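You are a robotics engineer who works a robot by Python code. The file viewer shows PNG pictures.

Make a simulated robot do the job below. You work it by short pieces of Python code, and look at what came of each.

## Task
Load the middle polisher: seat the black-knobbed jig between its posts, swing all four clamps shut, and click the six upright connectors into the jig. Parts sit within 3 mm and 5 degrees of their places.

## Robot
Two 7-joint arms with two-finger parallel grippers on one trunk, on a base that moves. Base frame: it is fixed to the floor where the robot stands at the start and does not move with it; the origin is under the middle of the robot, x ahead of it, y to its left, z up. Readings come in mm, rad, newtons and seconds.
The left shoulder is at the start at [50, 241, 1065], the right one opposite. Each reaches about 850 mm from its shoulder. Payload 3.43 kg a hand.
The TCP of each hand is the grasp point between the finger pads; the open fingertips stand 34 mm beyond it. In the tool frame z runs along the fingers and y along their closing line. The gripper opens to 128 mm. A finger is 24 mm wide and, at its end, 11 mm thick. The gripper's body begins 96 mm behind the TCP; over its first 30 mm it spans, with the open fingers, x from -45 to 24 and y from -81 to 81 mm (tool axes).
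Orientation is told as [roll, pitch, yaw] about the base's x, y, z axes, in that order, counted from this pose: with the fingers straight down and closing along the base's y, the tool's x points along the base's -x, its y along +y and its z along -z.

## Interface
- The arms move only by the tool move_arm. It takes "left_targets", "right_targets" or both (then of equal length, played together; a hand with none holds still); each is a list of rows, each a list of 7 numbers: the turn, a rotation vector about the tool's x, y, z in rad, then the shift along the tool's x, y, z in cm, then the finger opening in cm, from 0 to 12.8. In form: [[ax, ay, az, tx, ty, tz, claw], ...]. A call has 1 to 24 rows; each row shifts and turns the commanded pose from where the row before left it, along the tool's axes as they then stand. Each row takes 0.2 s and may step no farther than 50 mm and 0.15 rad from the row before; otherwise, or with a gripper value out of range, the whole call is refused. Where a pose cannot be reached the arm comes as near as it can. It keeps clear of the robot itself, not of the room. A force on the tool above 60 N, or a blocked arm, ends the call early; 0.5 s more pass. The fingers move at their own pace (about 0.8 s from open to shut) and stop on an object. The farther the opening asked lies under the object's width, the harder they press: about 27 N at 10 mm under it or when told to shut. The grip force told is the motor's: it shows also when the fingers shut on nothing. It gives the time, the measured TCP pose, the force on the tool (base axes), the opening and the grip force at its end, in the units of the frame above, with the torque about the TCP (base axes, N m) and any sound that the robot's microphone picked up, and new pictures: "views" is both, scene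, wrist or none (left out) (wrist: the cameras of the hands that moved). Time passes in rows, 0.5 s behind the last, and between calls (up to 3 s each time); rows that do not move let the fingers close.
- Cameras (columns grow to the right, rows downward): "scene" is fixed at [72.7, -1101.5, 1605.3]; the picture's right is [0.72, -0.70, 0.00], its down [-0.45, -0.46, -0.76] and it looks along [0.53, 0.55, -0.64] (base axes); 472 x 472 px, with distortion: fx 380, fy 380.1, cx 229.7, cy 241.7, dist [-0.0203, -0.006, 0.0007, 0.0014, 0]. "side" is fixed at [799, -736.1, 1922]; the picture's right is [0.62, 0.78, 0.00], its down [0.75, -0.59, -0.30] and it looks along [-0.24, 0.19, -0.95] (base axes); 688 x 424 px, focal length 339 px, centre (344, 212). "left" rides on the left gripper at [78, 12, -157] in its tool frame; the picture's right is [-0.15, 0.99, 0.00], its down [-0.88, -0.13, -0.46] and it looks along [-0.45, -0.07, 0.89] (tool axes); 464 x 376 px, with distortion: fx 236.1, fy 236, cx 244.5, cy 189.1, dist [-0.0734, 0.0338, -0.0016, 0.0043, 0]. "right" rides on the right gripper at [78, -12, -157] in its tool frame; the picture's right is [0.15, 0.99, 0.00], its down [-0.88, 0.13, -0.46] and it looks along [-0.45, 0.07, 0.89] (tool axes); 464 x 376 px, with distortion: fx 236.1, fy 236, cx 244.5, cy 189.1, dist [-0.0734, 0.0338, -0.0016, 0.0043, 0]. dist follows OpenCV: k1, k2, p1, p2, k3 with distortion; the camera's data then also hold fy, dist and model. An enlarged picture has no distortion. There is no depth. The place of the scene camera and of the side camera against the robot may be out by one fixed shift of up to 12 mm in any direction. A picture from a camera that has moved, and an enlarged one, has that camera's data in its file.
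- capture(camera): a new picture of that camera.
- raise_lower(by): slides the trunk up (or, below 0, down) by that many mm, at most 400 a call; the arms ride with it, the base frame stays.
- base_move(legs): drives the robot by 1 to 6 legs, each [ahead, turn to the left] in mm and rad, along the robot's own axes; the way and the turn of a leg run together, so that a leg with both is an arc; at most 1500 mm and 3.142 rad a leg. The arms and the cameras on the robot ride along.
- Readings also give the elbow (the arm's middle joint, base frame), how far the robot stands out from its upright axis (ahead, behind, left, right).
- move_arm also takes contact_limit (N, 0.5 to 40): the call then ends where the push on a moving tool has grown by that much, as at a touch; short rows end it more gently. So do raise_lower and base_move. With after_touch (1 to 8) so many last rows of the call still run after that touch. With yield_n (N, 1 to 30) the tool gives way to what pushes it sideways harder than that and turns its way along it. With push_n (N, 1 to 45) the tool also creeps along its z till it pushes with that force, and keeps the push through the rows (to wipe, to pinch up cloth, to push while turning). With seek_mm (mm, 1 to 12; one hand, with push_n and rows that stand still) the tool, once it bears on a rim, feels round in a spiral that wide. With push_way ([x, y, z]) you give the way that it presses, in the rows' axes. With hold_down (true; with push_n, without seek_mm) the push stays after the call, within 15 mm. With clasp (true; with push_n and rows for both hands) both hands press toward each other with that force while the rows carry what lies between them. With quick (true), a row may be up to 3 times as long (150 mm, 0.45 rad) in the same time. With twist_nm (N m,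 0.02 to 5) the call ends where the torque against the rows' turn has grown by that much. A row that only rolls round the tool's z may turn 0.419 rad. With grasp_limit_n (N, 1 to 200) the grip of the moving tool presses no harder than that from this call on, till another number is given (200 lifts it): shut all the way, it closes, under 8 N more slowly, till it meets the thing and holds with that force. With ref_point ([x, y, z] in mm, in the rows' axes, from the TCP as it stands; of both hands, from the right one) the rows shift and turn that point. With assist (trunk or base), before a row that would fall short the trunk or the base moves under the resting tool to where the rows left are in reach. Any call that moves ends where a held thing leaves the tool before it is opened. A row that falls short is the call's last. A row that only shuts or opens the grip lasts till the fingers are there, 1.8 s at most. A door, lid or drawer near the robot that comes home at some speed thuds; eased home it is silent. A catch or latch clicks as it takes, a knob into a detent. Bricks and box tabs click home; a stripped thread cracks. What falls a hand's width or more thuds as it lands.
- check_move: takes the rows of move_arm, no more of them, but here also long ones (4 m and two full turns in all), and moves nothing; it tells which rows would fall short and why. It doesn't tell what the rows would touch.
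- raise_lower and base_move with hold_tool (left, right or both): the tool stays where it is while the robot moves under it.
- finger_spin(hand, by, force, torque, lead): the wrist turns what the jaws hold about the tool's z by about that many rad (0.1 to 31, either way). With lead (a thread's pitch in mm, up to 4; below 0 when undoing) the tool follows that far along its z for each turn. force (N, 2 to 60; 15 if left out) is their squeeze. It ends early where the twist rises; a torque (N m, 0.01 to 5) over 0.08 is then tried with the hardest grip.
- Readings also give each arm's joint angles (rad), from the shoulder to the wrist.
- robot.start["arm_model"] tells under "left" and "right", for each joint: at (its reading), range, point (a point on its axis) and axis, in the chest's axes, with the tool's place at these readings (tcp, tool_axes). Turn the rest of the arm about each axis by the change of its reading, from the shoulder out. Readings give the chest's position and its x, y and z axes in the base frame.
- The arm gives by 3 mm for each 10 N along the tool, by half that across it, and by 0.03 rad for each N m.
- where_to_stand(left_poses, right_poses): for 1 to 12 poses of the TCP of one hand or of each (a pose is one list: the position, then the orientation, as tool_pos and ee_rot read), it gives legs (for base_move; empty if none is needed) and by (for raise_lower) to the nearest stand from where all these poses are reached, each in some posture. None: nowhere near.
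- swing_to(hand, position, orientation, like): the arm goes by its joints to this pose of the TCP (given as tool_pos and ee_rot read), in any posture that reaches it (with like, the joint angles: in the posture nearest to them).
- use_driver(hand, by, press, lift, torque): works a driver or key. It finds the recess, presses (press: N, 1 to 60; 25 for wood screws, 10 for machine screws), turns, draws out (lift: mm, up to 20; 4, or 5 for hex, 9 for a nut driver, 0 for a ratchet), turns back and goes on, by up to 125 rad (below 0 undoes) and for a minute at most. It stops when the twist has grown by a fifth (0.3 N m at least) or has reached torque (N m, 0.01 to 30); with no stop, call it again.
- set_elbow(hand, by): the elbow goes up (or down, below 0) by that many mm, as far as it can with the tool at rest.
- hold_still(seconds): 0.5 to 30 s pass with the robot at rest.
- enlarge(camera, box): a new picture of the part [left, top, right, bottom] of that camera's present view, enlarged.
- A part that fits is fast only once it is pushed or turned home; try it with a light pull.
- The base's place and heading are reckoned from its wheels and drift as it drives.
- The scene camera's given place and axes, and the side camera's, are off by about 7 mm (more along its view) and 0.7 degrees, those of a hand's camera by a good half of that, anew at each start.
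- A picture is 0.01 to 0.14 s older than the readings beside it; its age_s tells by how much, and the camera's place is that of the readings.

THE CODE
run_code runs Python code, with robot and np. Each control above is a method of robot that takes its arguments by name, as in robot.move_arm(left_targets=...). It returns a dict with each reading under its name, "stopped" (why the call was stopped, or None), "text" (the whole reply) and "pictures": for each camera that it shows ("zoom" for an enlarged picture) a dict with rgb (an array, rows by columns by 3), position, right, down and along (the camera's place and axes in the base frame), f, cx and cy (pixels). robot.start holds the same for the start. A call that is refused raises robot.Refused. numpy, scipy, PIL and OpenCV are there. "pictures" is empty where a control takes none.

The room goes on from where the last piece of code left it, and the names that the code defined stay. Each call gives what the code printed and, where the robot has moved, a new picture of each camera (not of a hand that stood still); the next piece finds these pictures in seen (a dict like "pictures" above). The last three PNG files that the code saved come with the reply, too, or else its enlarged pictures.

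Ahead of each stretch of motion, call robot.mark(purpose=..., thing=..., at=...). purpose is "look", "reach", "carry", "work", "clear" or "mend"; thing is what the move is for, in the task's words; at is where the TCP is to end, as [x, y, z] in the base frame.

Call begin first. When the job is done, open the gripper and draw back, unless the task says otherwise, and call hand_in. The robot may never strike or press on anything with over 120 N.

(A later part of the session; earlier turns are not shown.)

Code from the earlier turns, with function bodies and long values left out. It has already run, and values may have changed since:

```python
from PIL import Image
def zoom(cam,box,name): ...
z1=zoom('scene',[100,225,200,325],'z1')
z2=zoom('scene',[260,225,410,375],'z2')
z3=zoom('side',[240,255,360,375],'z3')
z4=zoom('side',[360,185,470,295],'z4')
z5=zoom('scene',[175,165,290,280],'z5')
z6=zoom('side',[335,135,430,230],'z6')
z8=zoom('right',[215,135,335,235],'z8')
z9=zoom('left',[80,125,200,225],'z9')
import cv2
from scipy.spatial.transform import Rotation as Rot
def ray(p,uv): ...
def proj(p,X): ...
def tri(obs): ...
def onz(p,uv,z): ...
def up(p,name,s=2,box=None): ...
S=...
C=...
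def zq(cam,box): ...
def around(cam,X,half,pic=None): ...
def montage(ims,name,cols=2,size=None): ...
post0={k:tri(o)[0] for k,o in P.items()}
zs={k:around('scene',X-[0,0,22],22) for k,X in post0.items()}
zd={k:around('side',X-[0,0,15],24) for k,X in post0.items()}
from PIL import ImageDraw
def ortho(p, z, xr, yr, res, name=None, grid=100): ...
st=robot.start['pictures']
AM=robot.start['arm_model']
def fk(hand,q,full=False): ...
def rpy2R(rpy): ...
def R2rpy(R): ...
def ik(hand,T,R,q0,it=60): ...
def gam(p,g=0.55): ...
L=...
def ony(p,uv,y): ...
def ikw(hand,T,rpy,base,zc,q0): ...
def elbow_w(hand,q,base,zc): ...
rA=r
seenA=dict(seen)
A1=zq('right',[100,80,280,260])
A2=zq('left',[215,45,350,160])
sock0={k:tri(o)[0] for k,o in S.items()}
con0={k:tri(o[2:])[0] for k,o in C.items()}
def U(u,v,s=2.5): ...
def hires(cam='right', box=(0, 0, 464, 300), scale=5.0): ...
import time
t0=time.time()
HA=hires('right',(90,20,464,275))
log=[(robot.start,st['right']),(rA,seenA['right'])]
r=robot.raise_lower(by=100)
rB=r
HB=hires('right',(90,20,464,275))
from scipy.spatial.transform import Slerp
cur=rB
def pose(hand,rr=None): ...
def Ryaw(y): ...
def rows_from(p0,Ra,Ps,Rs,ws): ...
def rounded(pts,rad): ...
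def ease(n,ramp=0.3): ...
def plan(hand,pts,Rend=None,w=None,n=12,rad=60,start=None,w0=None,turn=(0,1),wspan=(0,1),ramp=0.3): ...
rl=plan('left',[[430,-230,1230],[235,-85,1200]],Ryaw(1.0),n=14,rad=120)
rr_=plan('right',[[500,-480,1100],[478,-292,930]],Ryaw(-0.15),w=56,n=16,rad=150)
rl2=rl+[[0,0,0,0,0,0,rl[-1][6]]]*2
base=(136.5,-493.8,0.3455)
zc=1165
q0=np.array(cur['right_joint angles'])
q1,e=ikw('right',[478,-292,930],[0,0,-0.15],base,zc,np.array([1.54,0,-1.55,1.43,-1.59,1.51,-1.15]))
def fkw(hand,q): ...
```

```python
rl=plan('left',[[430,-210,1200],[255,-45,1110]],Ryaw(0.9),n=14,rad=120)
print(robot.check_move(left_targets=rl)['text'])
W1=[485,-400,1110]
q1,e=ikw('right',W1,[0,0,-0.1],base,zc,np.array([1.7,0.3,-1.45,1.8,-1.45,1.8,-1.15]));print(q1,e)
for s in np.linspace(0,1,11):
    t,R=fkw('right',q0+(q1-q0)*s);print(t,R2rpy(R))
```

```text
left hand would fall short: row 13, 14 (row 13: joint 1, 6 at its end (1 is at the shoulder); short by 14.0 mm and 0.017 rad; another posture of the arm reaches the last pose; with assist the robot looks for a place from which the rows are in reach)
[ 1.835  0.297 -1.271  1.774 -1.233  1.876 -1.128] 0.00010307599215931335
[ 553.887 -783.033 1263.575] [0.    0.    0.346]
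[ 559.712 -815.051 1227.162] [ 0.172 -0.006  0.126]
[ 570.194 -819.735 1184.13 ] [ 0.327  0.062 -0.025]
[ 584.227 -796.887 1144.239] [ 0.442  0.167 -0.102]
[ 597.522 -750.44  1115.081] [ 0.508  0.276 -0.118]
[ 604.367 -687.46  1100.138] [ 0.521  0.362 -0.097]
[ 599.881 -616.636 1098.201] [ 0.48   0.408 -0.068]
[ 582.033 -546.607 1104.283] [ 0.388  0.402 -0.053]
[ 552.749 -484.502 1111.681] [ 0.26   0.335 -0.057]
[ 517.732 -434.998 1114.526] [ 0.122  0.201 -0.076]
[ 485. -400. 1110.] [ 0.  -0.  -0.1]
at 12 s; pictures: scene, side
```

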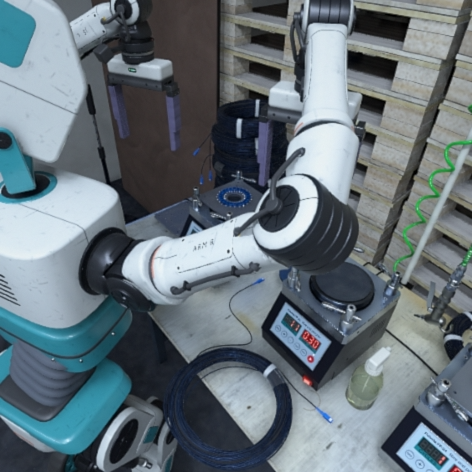

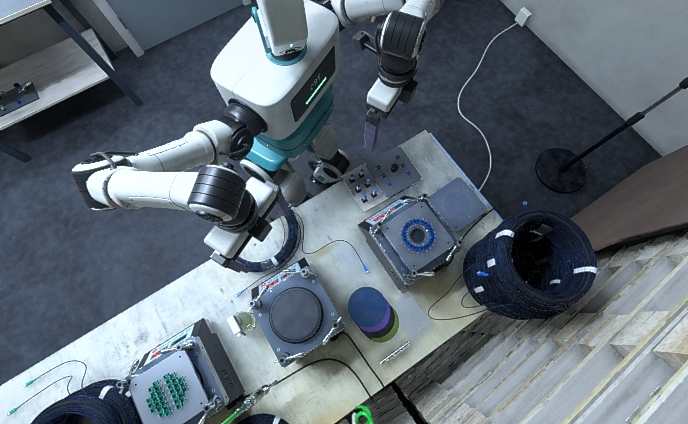

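```python
for tgt,yw in [([340,-20,1150],0.9),([330,10,1120],1.0),([300,-30,1080],0.9),([360,0,1200],0.9)]:
    rl=plan('left',[tgt],Ryaw(yw),n=14)
    print(tgt,robot.check_move(left_targets=rl)['text'])
```

```text
[340, -20, 1150] every row is in reach
[330, 10, 1120] every row is in reach
[300, -30, 1080] every row is in reach
[360, 0, 1200] every row is in reach
at 12 s; pictures: scene, side
```

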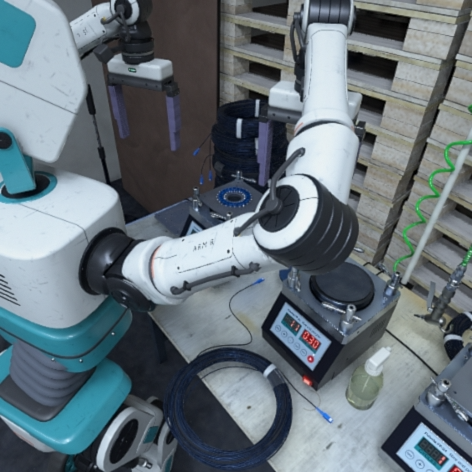

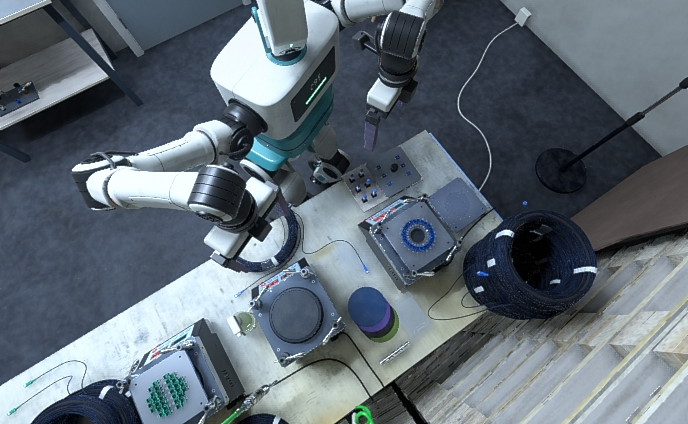

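```python
def show(rr,h='right'):
    print('t',rr.get('time_s'),'stopped:',rr['stopped'])
    for k,v in rr.items():
        if k in('text','pictures','stopped','time_s','stands out','chest axes','robot x, y, heading','trunk travel left (down, up)'): continue
        if k.startswith('left' if h=='right' else 'right'): continue
        print('  ',k,v)
robot.mark(purpose="clear",thing="left hand, out of the way of the jig",at=[330,10,1120])
cur=robot.move_arm(left_targets=plan('left',[[330,10,1120]],Ryaw(1.0),n=14));show(cur,'left')
robot.mark(purpose="reach",thing="black-knobbed jig",at=[486,-280,822])
cur=robot.swing_to(hand='right',position=W1,orientation=[0,0,-0.1],like=[float(x) for x in q1]);show(cur)
rC=cur
HC=hires('right',(0,20,464,275));log.append((rC,HC))
Image.fromarray(HC['rgb']).save('HC.png')
```

```text
t 15.6 stopped: None
   left_tool_pos [329.7, 11.7, 1122.6]
   left_ee_rot [0.002, -0.002, 0.996]
   left_contact_force [-0.5, 0.3, 0.4]
   left_moment [-0.03, -0.03, 0.02]
   left_gripper_width 127.9
   left_finger_force 0.1
   left_joint angles [2.34, 1.344, -1.805, 1.862, -1.244, 2.012, -1.92]
   left_elbow [62.8, 52.2, 1220.9]
   left joints allow a turn about the tool's z of [1.047, -4.887]
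   chest position [136.2, -493.8, 1165.5]
t 20.5 stopped: None
   right_tool_pos [484.2, -400.2, 1110.2]
   right_ee_rot [-0.001, 0.001, -0.101]
   right_contact_force [0.0, 0.4, -0.4]
   right_moment [0.02, -0.01, 0.05]
   right_gripper_width 128.0
   right_finger_force 0.1
   right_joint angles [1.997, 0.328, -1.452, 1.772, -1.117, 1.73, -1.19]
   right_elbow [547.0, -688.9, 1288.7]
   chest position [135.7, -494.0, 1163.8]
at 21 s; pictures: scene, right, left, side
```

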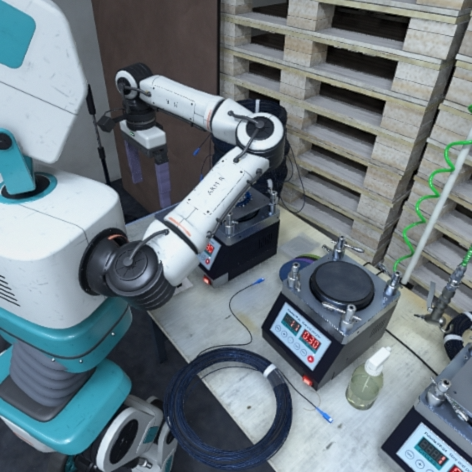

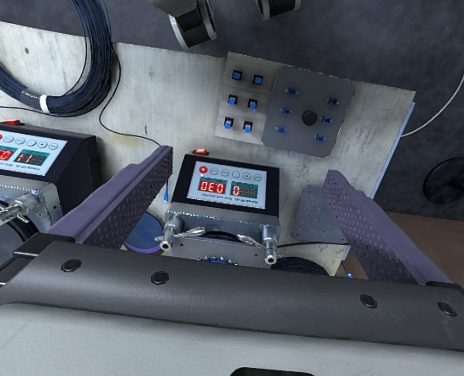

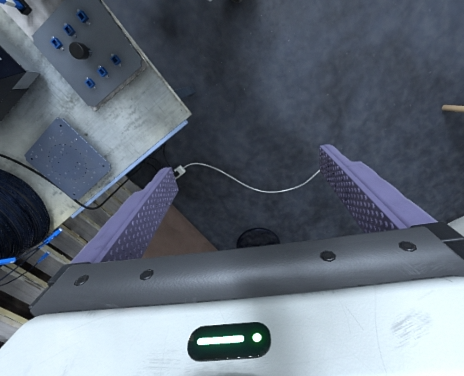

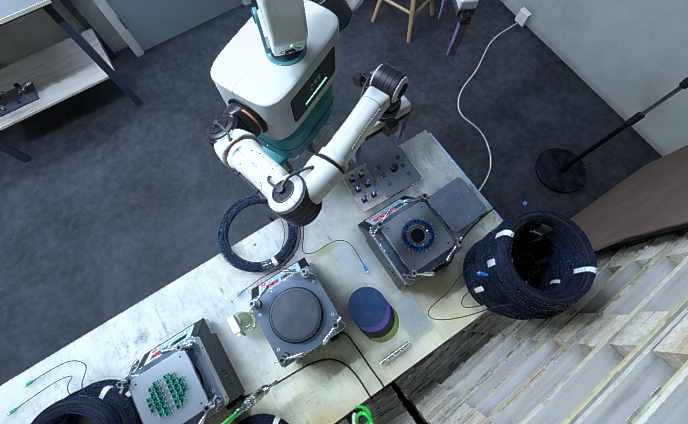

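View /workdir/runs/start0/HC.png

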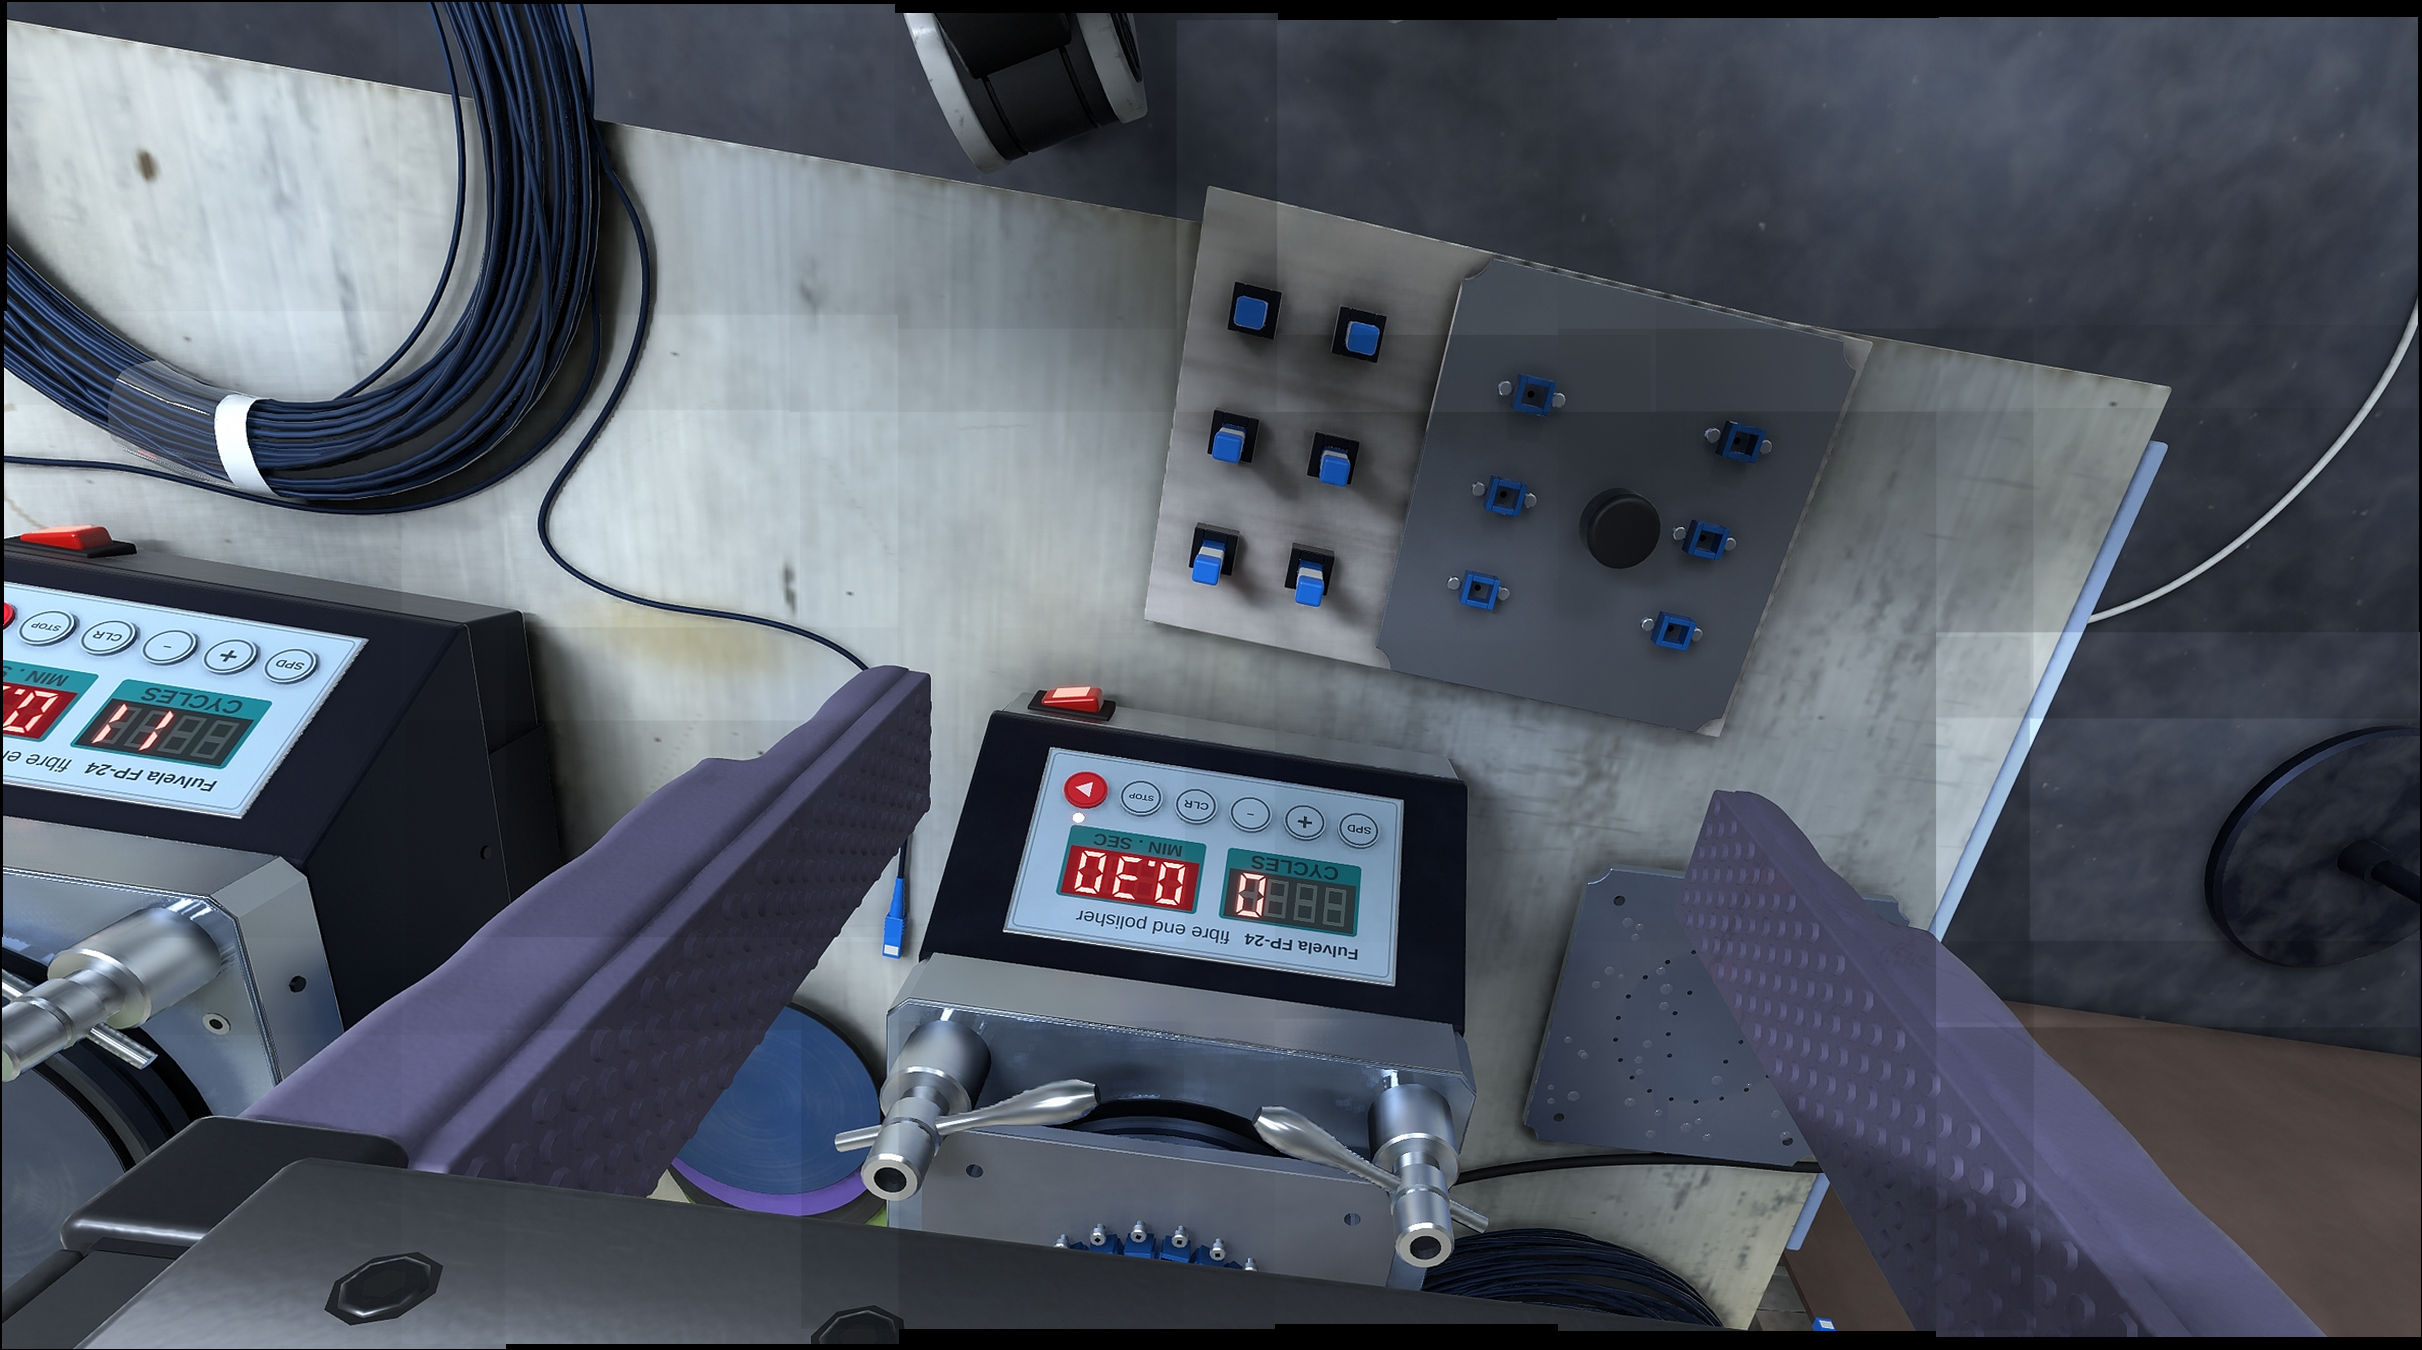

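```python
print(HC['rgb'].shape)
OBS={ # name: {view:uv}
'knob':{'A':(1813,868),'B':(1680,790),'C':(1624,532)},
's_nearR':{'A':(1797,745),'B':(1666,682),'C':(1537,396)},
's_midR':{'A':(1726,803),'B':(1607,732),'C':(1507,498)},
's_farR':{'A':(1659,857),'B':(1551,782),'C':(1480,594)},
's_nearL':{'A':(1894,841),'B':(1756,767),'C':(1745,444)},
's_farL':{'A':(1757,946),'B':(1641,861),'C':(1676,635)},
'c_nearR':{'A':(1720,609),'B':(1586,560),'C':(1249,312)},
'c_nearL':{'A':(1774,665),'B':(1635,607),'C':(1363,339)},
'c_midR':{'A':(1630,690),'B':(1513,629),'C':(1227,448)},
'c_midL':{'A':(1685,742),'B':(1563,675),'C':(1335,472)},
'c_farR':{'A':(1546,767),'B':(1444,696),'C':(1206,572)},
'c_farL':{'A':(1601,816),'B':(1492,740),'C':(1309,594)},
'SPD':{'A':(841,500),'B':(841,465),'C':(290,665)},
'plus':{'A':(797,467),'B':(803,437),'C':(228,657)},
'plug':{'A':(999,914),'B':(979,836),'C':(892,950)},
'speck':{'A':(1015,713),'B':(990,656),'C':(849,593)},
'board1':{'A':(1686,486),'B':(1563,454),'C':(1210,186)},
'board2':{'A':(1398,759),'B':(1324,695),'C':(1145,619)},
}
V={'A':HA,'B':HB,'C':HC}
for k,o in OBS.items(): print(k,*tri([(V[v],uv) for v,uv in o.items()]))
```

```text
(1350, 2422, 3)
knob [ 480.396 -278.797  815.683] [1.56  1.889 1.35 ]
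s_nearR [ 437.613 -312.632  790.996] [1.408 2.002 1.002]
s_midR [ 474.569 -319.057  790.72 ] [1.384 2.008 0.856]
s_farR [ 511.699 -325.079  790.575] [1.344 1.799 0.989]
s_nearL [ 450.192 -232.947  794.488] [1.867 2.5   1.093]
s_farL [ 524.122 -244.343  793.472] [1.707 2.093 0.616]
c_nearR [ 413.301 -419.591  820.582] [0.973 2.018 1.693]
c_nearL [ 419.507 -380.55   821.325] [1.011 2.422 1.923]
c_midR [ 457.151 -426.193  819.94 ] [0.931 2.198 1.693]
c_midL [ 463.218 -387.355  821.66 ] [1.23  2.288 1.687]
c_farR [ 501.318 -433.018  820.362] [1.034 2.11  1.366]
c_farL [ 507.519 -394.305  821.713] [0.882 1.73  1.184]
SPD [ 548.199 -771.564  836.927] [1.223 2.009 1.122]
plus [ 545.65  -792.865  837.673] [0.887 1.967 1.424]
plug [ 704.224 -587.292  765.071] [1.255 1.479 0.444]
speck [ 599.176 -618.531  678.672] [25.251 20.528 45.729]
board1 [ 373.563 -436.632  770.851] [0.876 2.869 2.302]
board2 [ 534.157 -461.529  769.379] [1.42  1.784 0.471]
at 21 s; pictures: none, as the robot has not moved
```

```python
del OBS['speck']
rows=plan('right',[[481,-290,985],[481,-280,900]],Ryaw(-0.15),w=52,n=10,rad=60)
print(robot.check_move(right_targets=rows)['text'])
cur=robot.move_arm(right_targets=rows);show(cur);rD=cur
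HD=hires('right',(60,0,400,275));log.append((rD,HD));V['D']=HD
Image.fromarray(HD['rgb']).save('HD.png')
```

```text
every row is in reach
t 22.9 stopped: None
   right_tool_pos [482.4, -280.8, 898.9]
   right_ee_rot [0.003, 0.002, -0.148]
   right_contact_force [-0.2, 0.7, 0.8]
   right_moment [0.01, 0.01, 0.03]
   right_gripper_width 53.3
   right_finger_force 0.0
   right_joint angles [1.66, -0.038, -1.761, 1.484, -1.463, 1.384, -1.145]
   right_elbow [546.2, -569.8, 1188.1]
   right joints allow a turn about the tool's z of [4.189, -1.745]
   chest position [135.7, -493.9, 1164.3]
at 23 s; pictures: scene, right, side, HD.png
```

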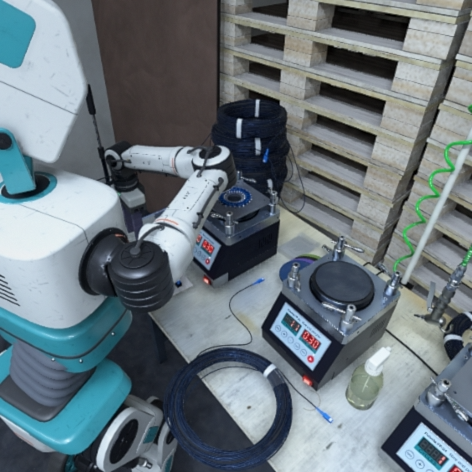

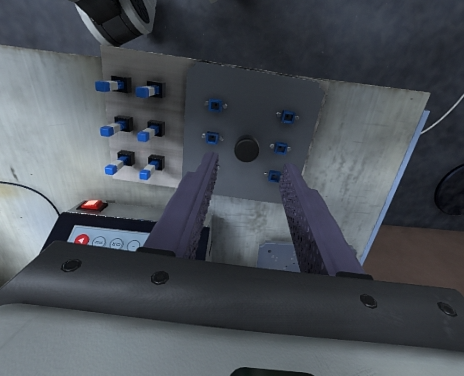

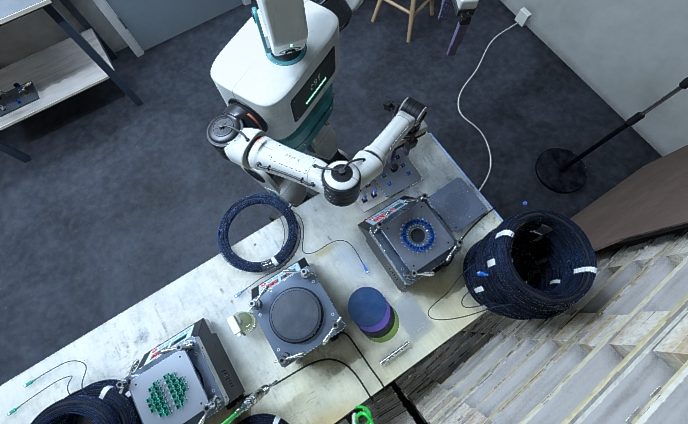

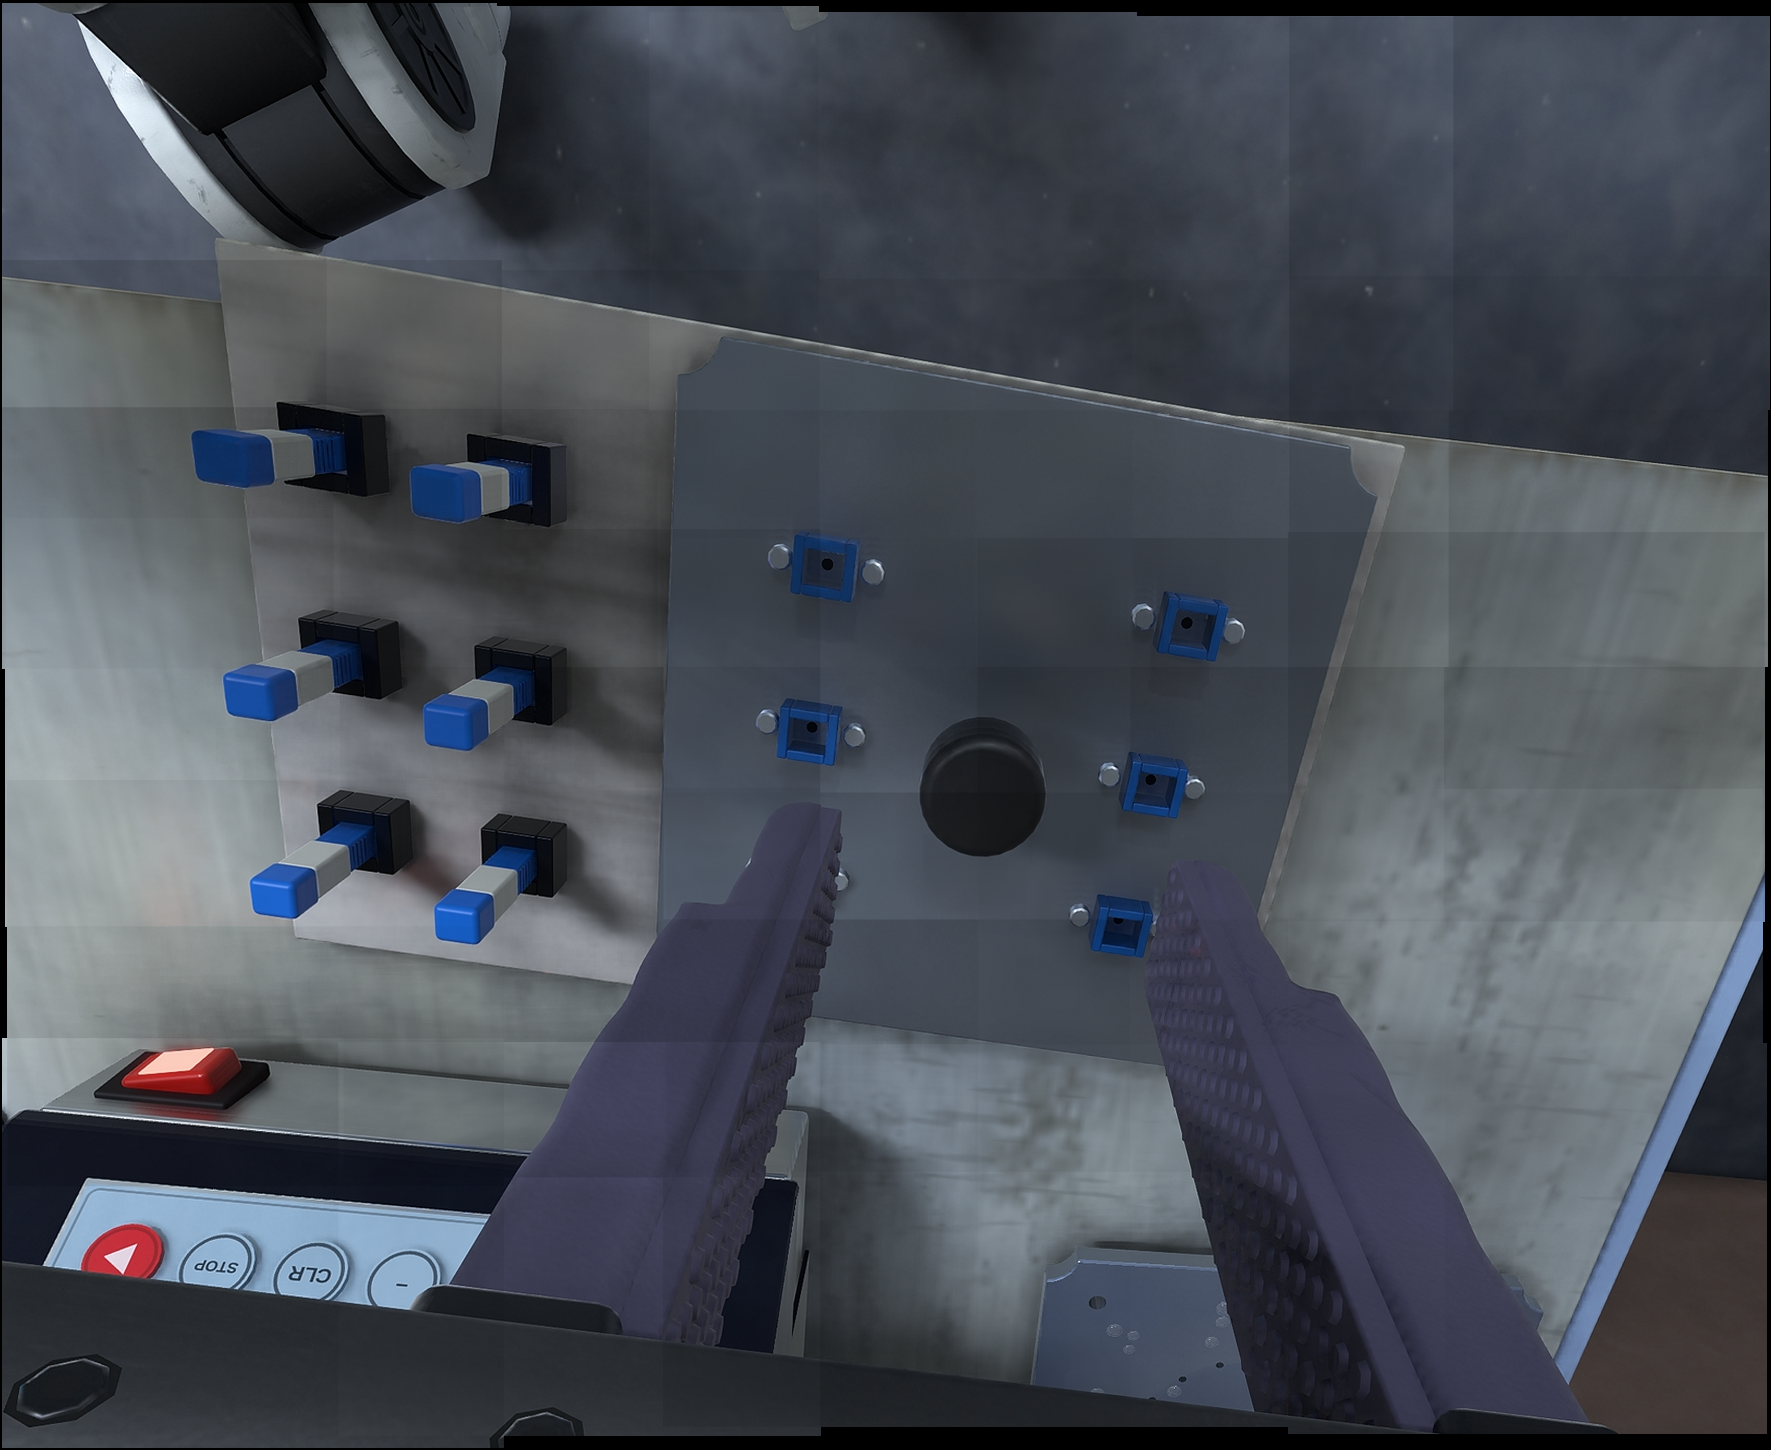

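```python
add={'knob':(983,797),'s_nearR':(824,569),'s_midR':(807,736),'s_nearL':(1195,629),'s_farL':(1121,932),
'board1':(216,238),'board2':(294,935)}
for k,uv in add.items(): OBS[k]['D']=uv
OBS['s_midL']={'C':(1709,544),'D':(1156,789)}
OBS['c_nearR']['D']=(219,459);OBS['c_nearL']['D']=(438,494);OBS['c_midR']['D']=(250,698);OBS['c_midL']['D']=(449,727);OBS['c_farR']['D']=(275,900);OBS['c_farL']['D']=(458,925)
OBS['board3']={'C':(1872,343),'D':(1404,447),'B':(1845,741)}
OBS['j_nR1']={'C':(1491,258),'D':(724,337)};OBS['j_nR2']={'C':(1462,279),'D':(678,375)}
OBS['j_nL1']={'C':(1846,342),'D':(1350,448)};OBS['j_nL2']={'C':(1857,372),'D':(1376,497)}
OBS['play1']={'C':(1085,790),'D':(1122-1000,1258)}
OBS['stop1']={'C':(1141,797),'D':(216,1267),'B':(1328,825)}
OBS['clr1']={'C':(1196,806),'D':(309,1276),'B':(1356,847)}
OBS['plus1']={'C':(1304,822),'B':(1413,887)}
OBS['spd1']={'C':(1358,830),'B':(1441,907)}
OBS['hole']={'C':(1619,901),'D':(1097,1302)}
OBS['p_nearR']={'A':(296,492),'B':(416,450)};OBS['p_nearL']={'A':(797,817),'B':(805,709)};OBS['p_farL']={'A':(531,1167),'B':(585,1012)}
OBS['p1_nearR']={'B':(1042,1267),'C':(892,1180)}
OBS['screw']={'B':(782,724),'C':(215,1023)}
def crops(items,name,half=20,s=5,cols=6,g=0.75):
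    ims=[]
    for lab,p,uv in items:
        uvs=np.atleast_2d(uv);u,v=uvs.mean(0)
        M=np.array([[s,0,half*s-s*u],[0,s,half*s-s*v]],float)
        im=cv2.warpAffine(p['rgb'],M,(2*half*s+1,2*half*s+1),flags=cv2.INTER_CUBIC)
        im=Image.fromarray((255*(im/255.)**g).astype(np.uint8));d=ImageDraw.Draw(im)
        for a_,b_ in uvs:
            x,y=half*s+s*(a_-u),half*s+s*(b_-v)
            d.line([(x-5,y),(x+5,y)],fill=(255,255,0));d.line([(x,y-5),(x,y+5)],fill=(255,255,0))
        d.text((2,2),lab,fill=(255,0,0));ims.append(im)
    montage(ims,name,cols)
FING={'C':[(930,675),(1714,793),(930,808),(1678,912)],'D':[(840,811),(1170,863)]}
crops([(v+str(i),V[v],uv) for v in FING for i,uv in enumerate(FING[v])],'m1',half=40,s=5,cols=3,g=0.6)
crops([(k+v,V[v],uv) for k,o in OBS.items() if k[:2] in('s_','p_','p1') for v,uv in o.items()],'m2',half=40,s=3,cols=6)
crops([(k+v,V[v],uv) for k,o in OBS.items() if k[:2] not in('s_','p_','p1','c_') for v,uv in o.items()],'m3',half=25,s=4,cols=8)
```

```text
at 23 s; pictures: m1.png, m2.png, m3.png
```

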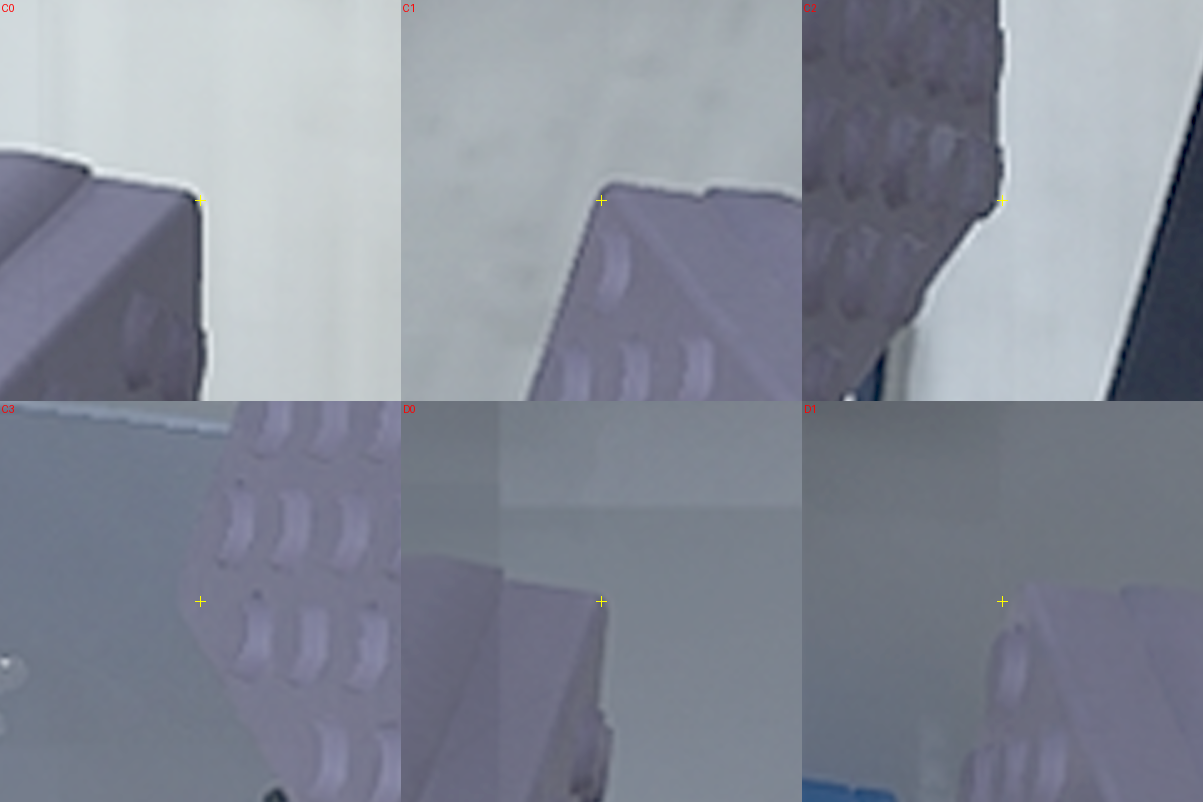

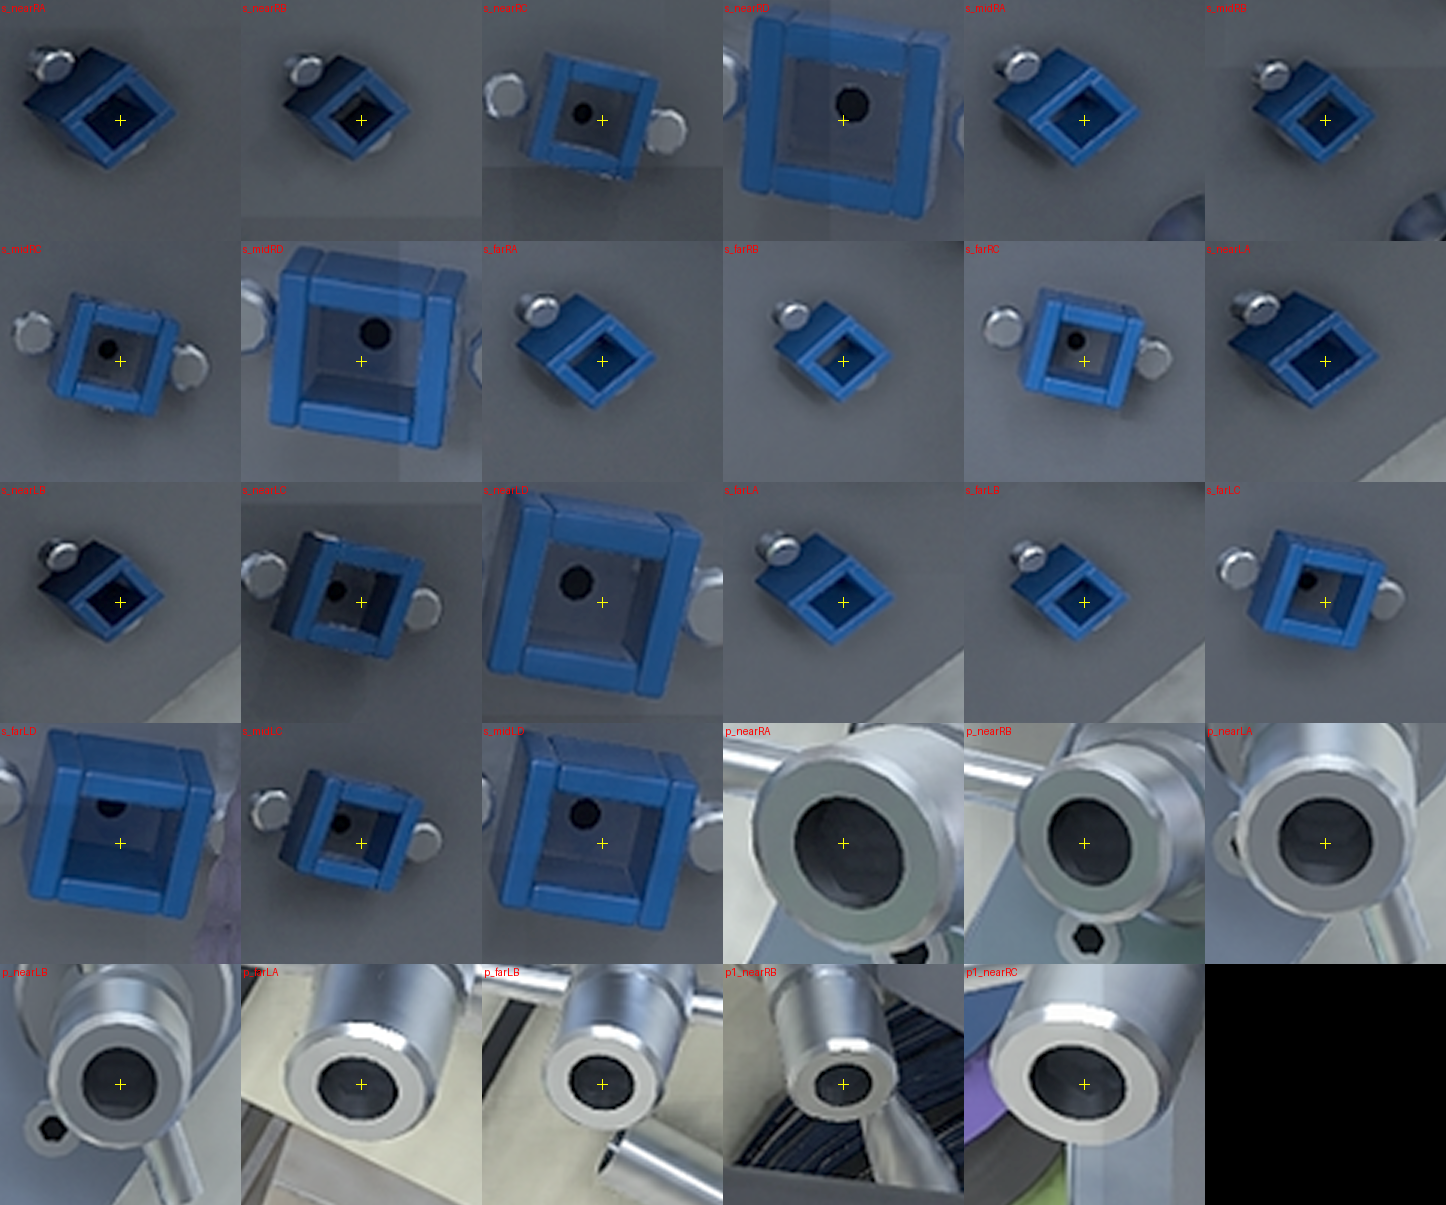

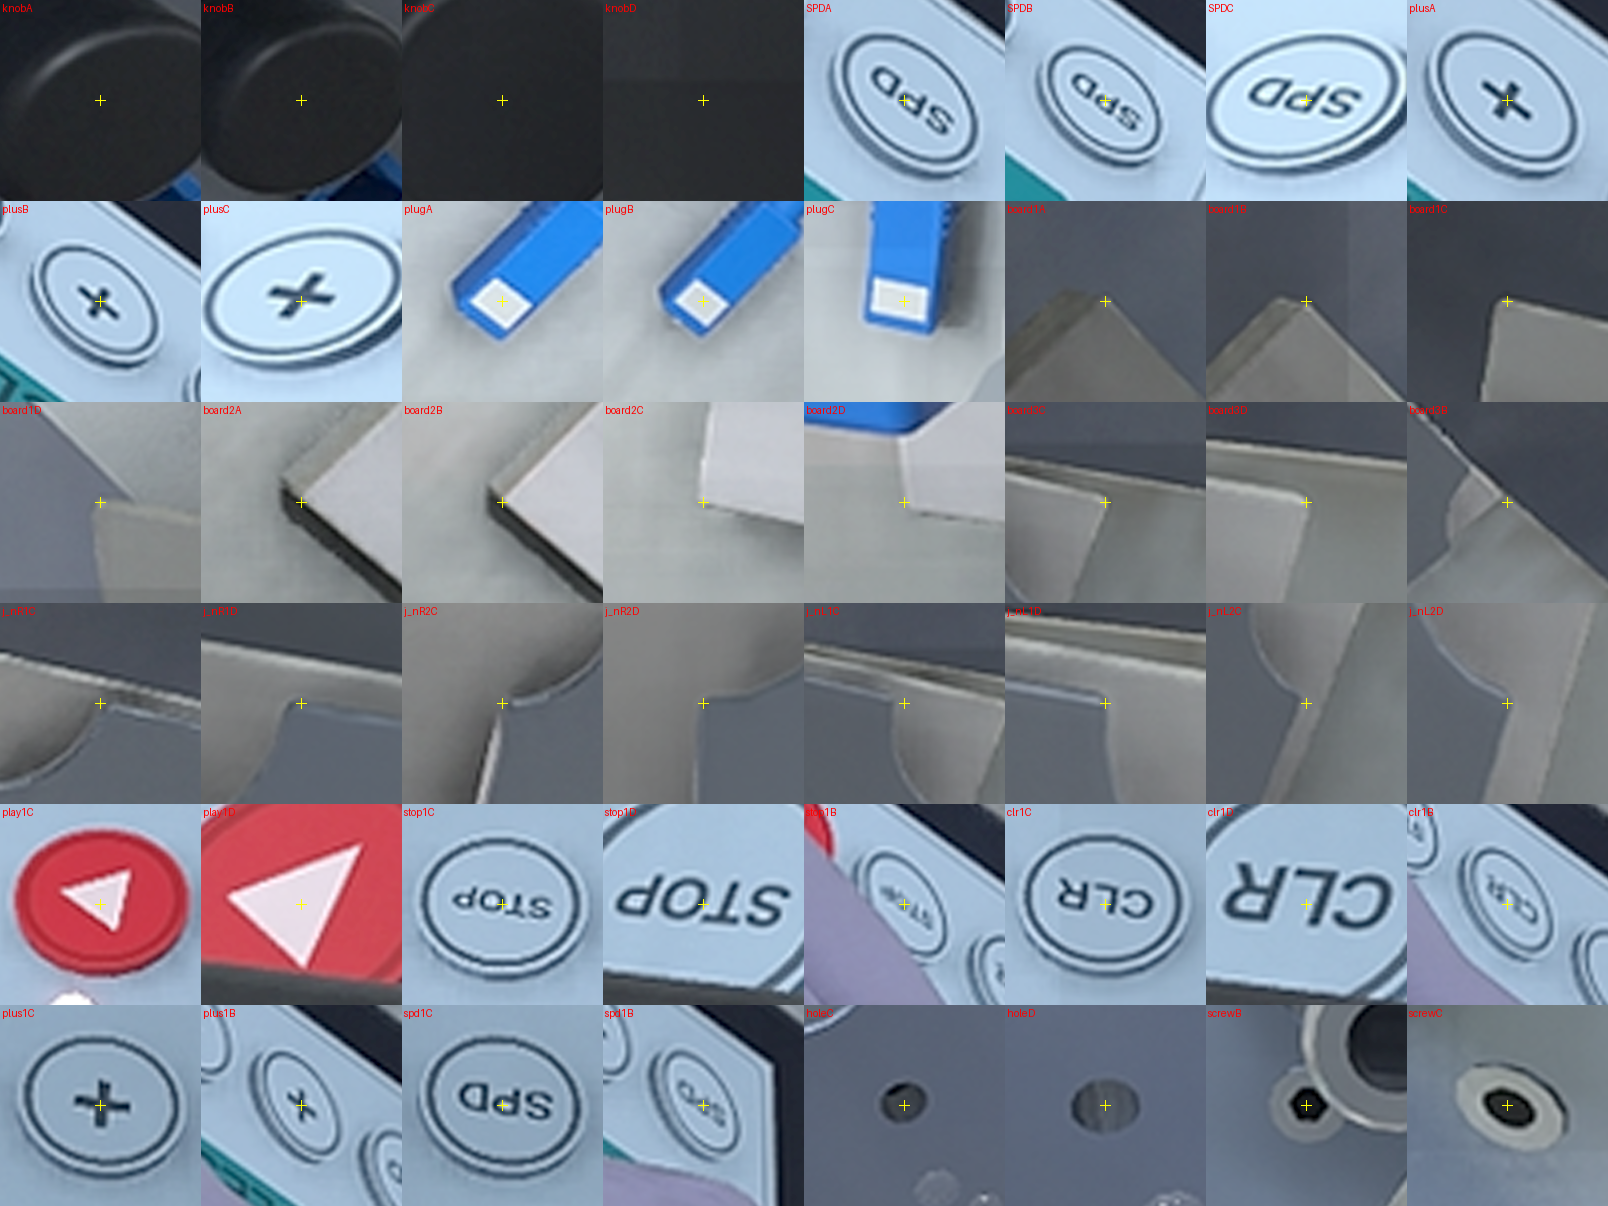

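```python
corr={'s_nearR':{'A':(0,-1),'B':(-1,-.7),'C':(-1.7,-.7),'D':(-.7,0)},'s_midR':{'A':(.3,-1),'B':(0,.3),'C':(-1,-.7),'D':(0,-.3)},
's_farR':{'A':(-.7,0),'B':(0,-.3),'C':(0,-1.7)},'s_nearL':{'A':(-1.3,-.3),'B':(-1.3,-1),'C':(-.7,-.7),'D':(-1.3,-.7)},
's_farL':{'A':(-1.3,-.3),'B':(-1,-.3),'C':(-.3,-1.3),'D':(.3,-1.3)},'s_midL':{'C':(-.7,-1.3),'D':(-1,-.7)},
'SPD':{'A':(1.3,-.3),'B':(0,0),'C':(-.3,-1)},'plus':{'A':(0,-.7),'C':(.5,-2)},'plug':{'A':(-.3,.7),'B':(-.3,0),'C':(-1.2,-.3)},
'board1':{'A':(-1,-2),'B':(0,-.5),'C':(-2.5,-1),'D':(-2,.3)},'board2':{'A':(1,0),'B':(0,0),'C':(-.5,.5),'D':(1,2)},'board3':{'C':(1,0),'D':(1,-1),'B':(-1.5,-1)},
'j_nR1':{'C':(0,.3),'D':(-3,-.3)},'j_nR2':{'C':(.5,0),'D':(-1,0)},'j_nL1':{'C':(-2.5,-1.3),'D':(0,-.3)},'j_nL2':{'C':(0,-.7),'D':(.5,-.5)},
'play1':{'C':(0,-1.3),'D':(-.7,-.3)},'stop1':{'C':(0,-.5),'D':(0,-1),'B':(0,0)},'clr1':{'C':(0,-1),'D':(0,-1.5),'B':(.5,-1)},'plus1':{'C':(.3,-.5),'B':(0,-.5)},'spd1':{'C':(1,-1),'B':(-.3,-1)},'hole':{'C':(0,-.7)},'screw':{'B':(.5,0),'C':(.7,.7)}}
for k,o in corr.items():
    for v,dd in o.items(): OBS[k][v]=tuple(np.array(OBS[k][v],float)+dd)
def darkblob(p,uv,R=30):
    u,v=int(round(uv[0])),int(round(uv[1]));x0,y0=max(u-R,0),max(v-R,0)
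    g=cv2.GaussianBlur(p['rgb'][y0:v+R,x0:u+R].astype(np.float32).mean(2),(0,0),0.7)
    c=np.median(g[v-y0-4:v-y0+5,u-x0-4:u-x0+5])
    n,lab=cv2.connectedComponents((g<c+30).astype(np.uint8))
    m=(lab==lab[v-y0,u-x0]).astype(np.uint8)
    cnt=max(cv2.findContours(m,cv2.RETR_EXTERNAL,cv2.CHAIN_APPROX_NONE)[0],key=len)
    (a_,b_),ax,_=cv2.fitEllipse(cnt);return (a_+x0,b_+y0),ax
for k in('p_nearR','p_nearL','p_farL','p1_nearR'):
    for v in OBS[k]:
        uv,ax=darkblob(V[v],OBS[k][v]);print(k,v,OBS[k][v],np.array(uv),np.array(ax));OBS[k][v]=uv
CAM={'A':'right','B':'right','C':'right','D':'right'}
for k in L:
    V['zs'+k]=zs[k];V['zd'+k]=zd[k];CAM['zs'+k]='scene';CAM['zd'+k]='side'
    OBS.setdefault('p_'+k,{});OBS['p_'+k]['zs'+k]=L[k]['top'][0]
    uv,ax=darkblob(zd[k],L[k]['top'][1]);print(k,L[k]['top'][1],np.array(uv),np.array(ax));OBS['p_'+k]['zd'+k]=uv
for n,p,cam in(('z1',z1,'scene'),('z2',z2,'scene'),('z5',z5,'scene'),('z3',z3,'side'),('z4',z4,'side'),('z6',z6,'side'),('z8',z8,'right0'),('z9',z9,'left0'),('A2',A2,'left')): V[n]=p;CAM[n]=cam
nm={id(p):n for n,p in V.items()}
for k,o in {**S,**C}.items():
    for p,uv in o: OBS[k][nm[id(p)]]=uv
for k,uv in dict(s_nearR=(648,397),s_nearL=(936,514),s_farR=(529,676),s_farL=(802,779),s_midR=(586,540),s_midL=(867,651)).items(): OBS[k]['A2']=U(*uv)
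OBS['p1_nearR'].update(z5=(223,197),z6=(331,399),z4=(208,151));OBS['plus']['z2']=(75,341);OBS['SPD']['z2']=(56,323);OBS['plus1']['z5']=(65,332);OBS['plus1']['z1']=(429,99)
OBS['screw']['zdnearL']=(422,291);OBS['screw']['z3']=(391,94)
OBS['screw_nR']={'B':(417.5,482.5),'zdnearR':(1096-688,303),'zsnearR':(794-472,317)}
OBS['screw_fR']={'B':(306,695.5),'zdfarR':(310,538-424),'zsfarR':(146,914-472)}
OBS['screw_fL']={'B':(653.5,903),'A':(617,1023.5),'zdfarL':(1007-688,535-424),'zsfarL':(584-472,863-472)}
FING={'C':[(930.2,673.5),(1714.5,790.5)],'D':[(841.5,810),(1174,860)]}
FW={'C':128.0,'D':53.3}
# nominal mount
def camR(p):
    M=np.array([p['right'],p['down'],p['along']]).T;u,_,vt=np.linalg.svd(M);return u@vt
ts=[rpy2R(rr['right_ee_rot']).T@(p['position']-np.array(rr['right_tool_pos'])) for rr,p in log]
print(np.array(ts),np.mean(ts,0))
Rm=Rot.from_matrix([rpy2R(rr['right_ee_rot']).T@camR(p) for rr,p in log]).mean().as_matrix();print(Rm.T)
Rm0=np.array(AM['right']['tool_axes'])@camR(st['right']);print(np.array2string(Rm0.T,precision=4))
print(np.array(AM['right']['tool_axes'])@(st['right']['position']-np.array(AM['right']['tcp'])-[0,0,1064.3]))
print(np.array(AM['left']['tool_axes'])@(st['left']['position']-np.array(AM['left']['tcp'])-[0,0,1064.3]),np.array2string((np.array(AM['left']['tool_axes'])@camR(st['left'])).T,precision=4))
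```

```text
p_nearR A (296, 492) [298.066 494.479] [30.902 39.592]
p_nearR B (416, 450) [417.749 449.303] [25.033 29.989]
p_nearL A (797, 817) [797.032 815.962] [27.683 30.879]
p_nearL B (805, 709) [804.755 708.522] [23.185 24.196]
p_farL A (531, 1167) [ 529.662 1168.375] [18.772 25.697]
p_farL B (585, 1012) [ 584.754 1011.383] [16.595 20.643]
p1_nearR B (1042, 1267) [1042.098 1267.141] [12.76  18.538]
p1_nearR C (892, 1180) [ 889.868 1179.378] [22.403 31.543]
nearL (337, 202) [337.555 202.332] [28.179 29.713]
nearR (334, 202) [334.559 202.25 ] [28.508 31.744]
farR (339, 210) [339.503 209.462] [31.419 35.106]
farL (343, 207) [342.642 207.253] [30.824 31.986]
[[  76.901  -11.607 -156.482]
 [  77.119  -10.865 -156.234]
 [  78.063  -10.519 -156.889]
 [  77.722  -12.338 -154.71 ]
 [  77.634  -10.552 -156.777]] [  77.487  -11.176 -156.218]
[[ 0.147  0.989  0.   ]
 [-0.88   0.131 -0.456]
 [-0.452  0.067  0.89 ]]
[[ 0.1451  0.9894  0.0005]
 [-0.8804  0.1294 -0.4562]
 [-0.4514  0.0658  0.8899]]
[  77.7    -11.853 -156.604]
[  77.099   10.476 -157.402] [[-0.1462  0.9893 -0.0005]
 [-0.8798 -0.1303 -0.4571]
 [-0.4522 -0.0664  0.8894]]
at 23 s; pictures: none, as the robot has not moved
```

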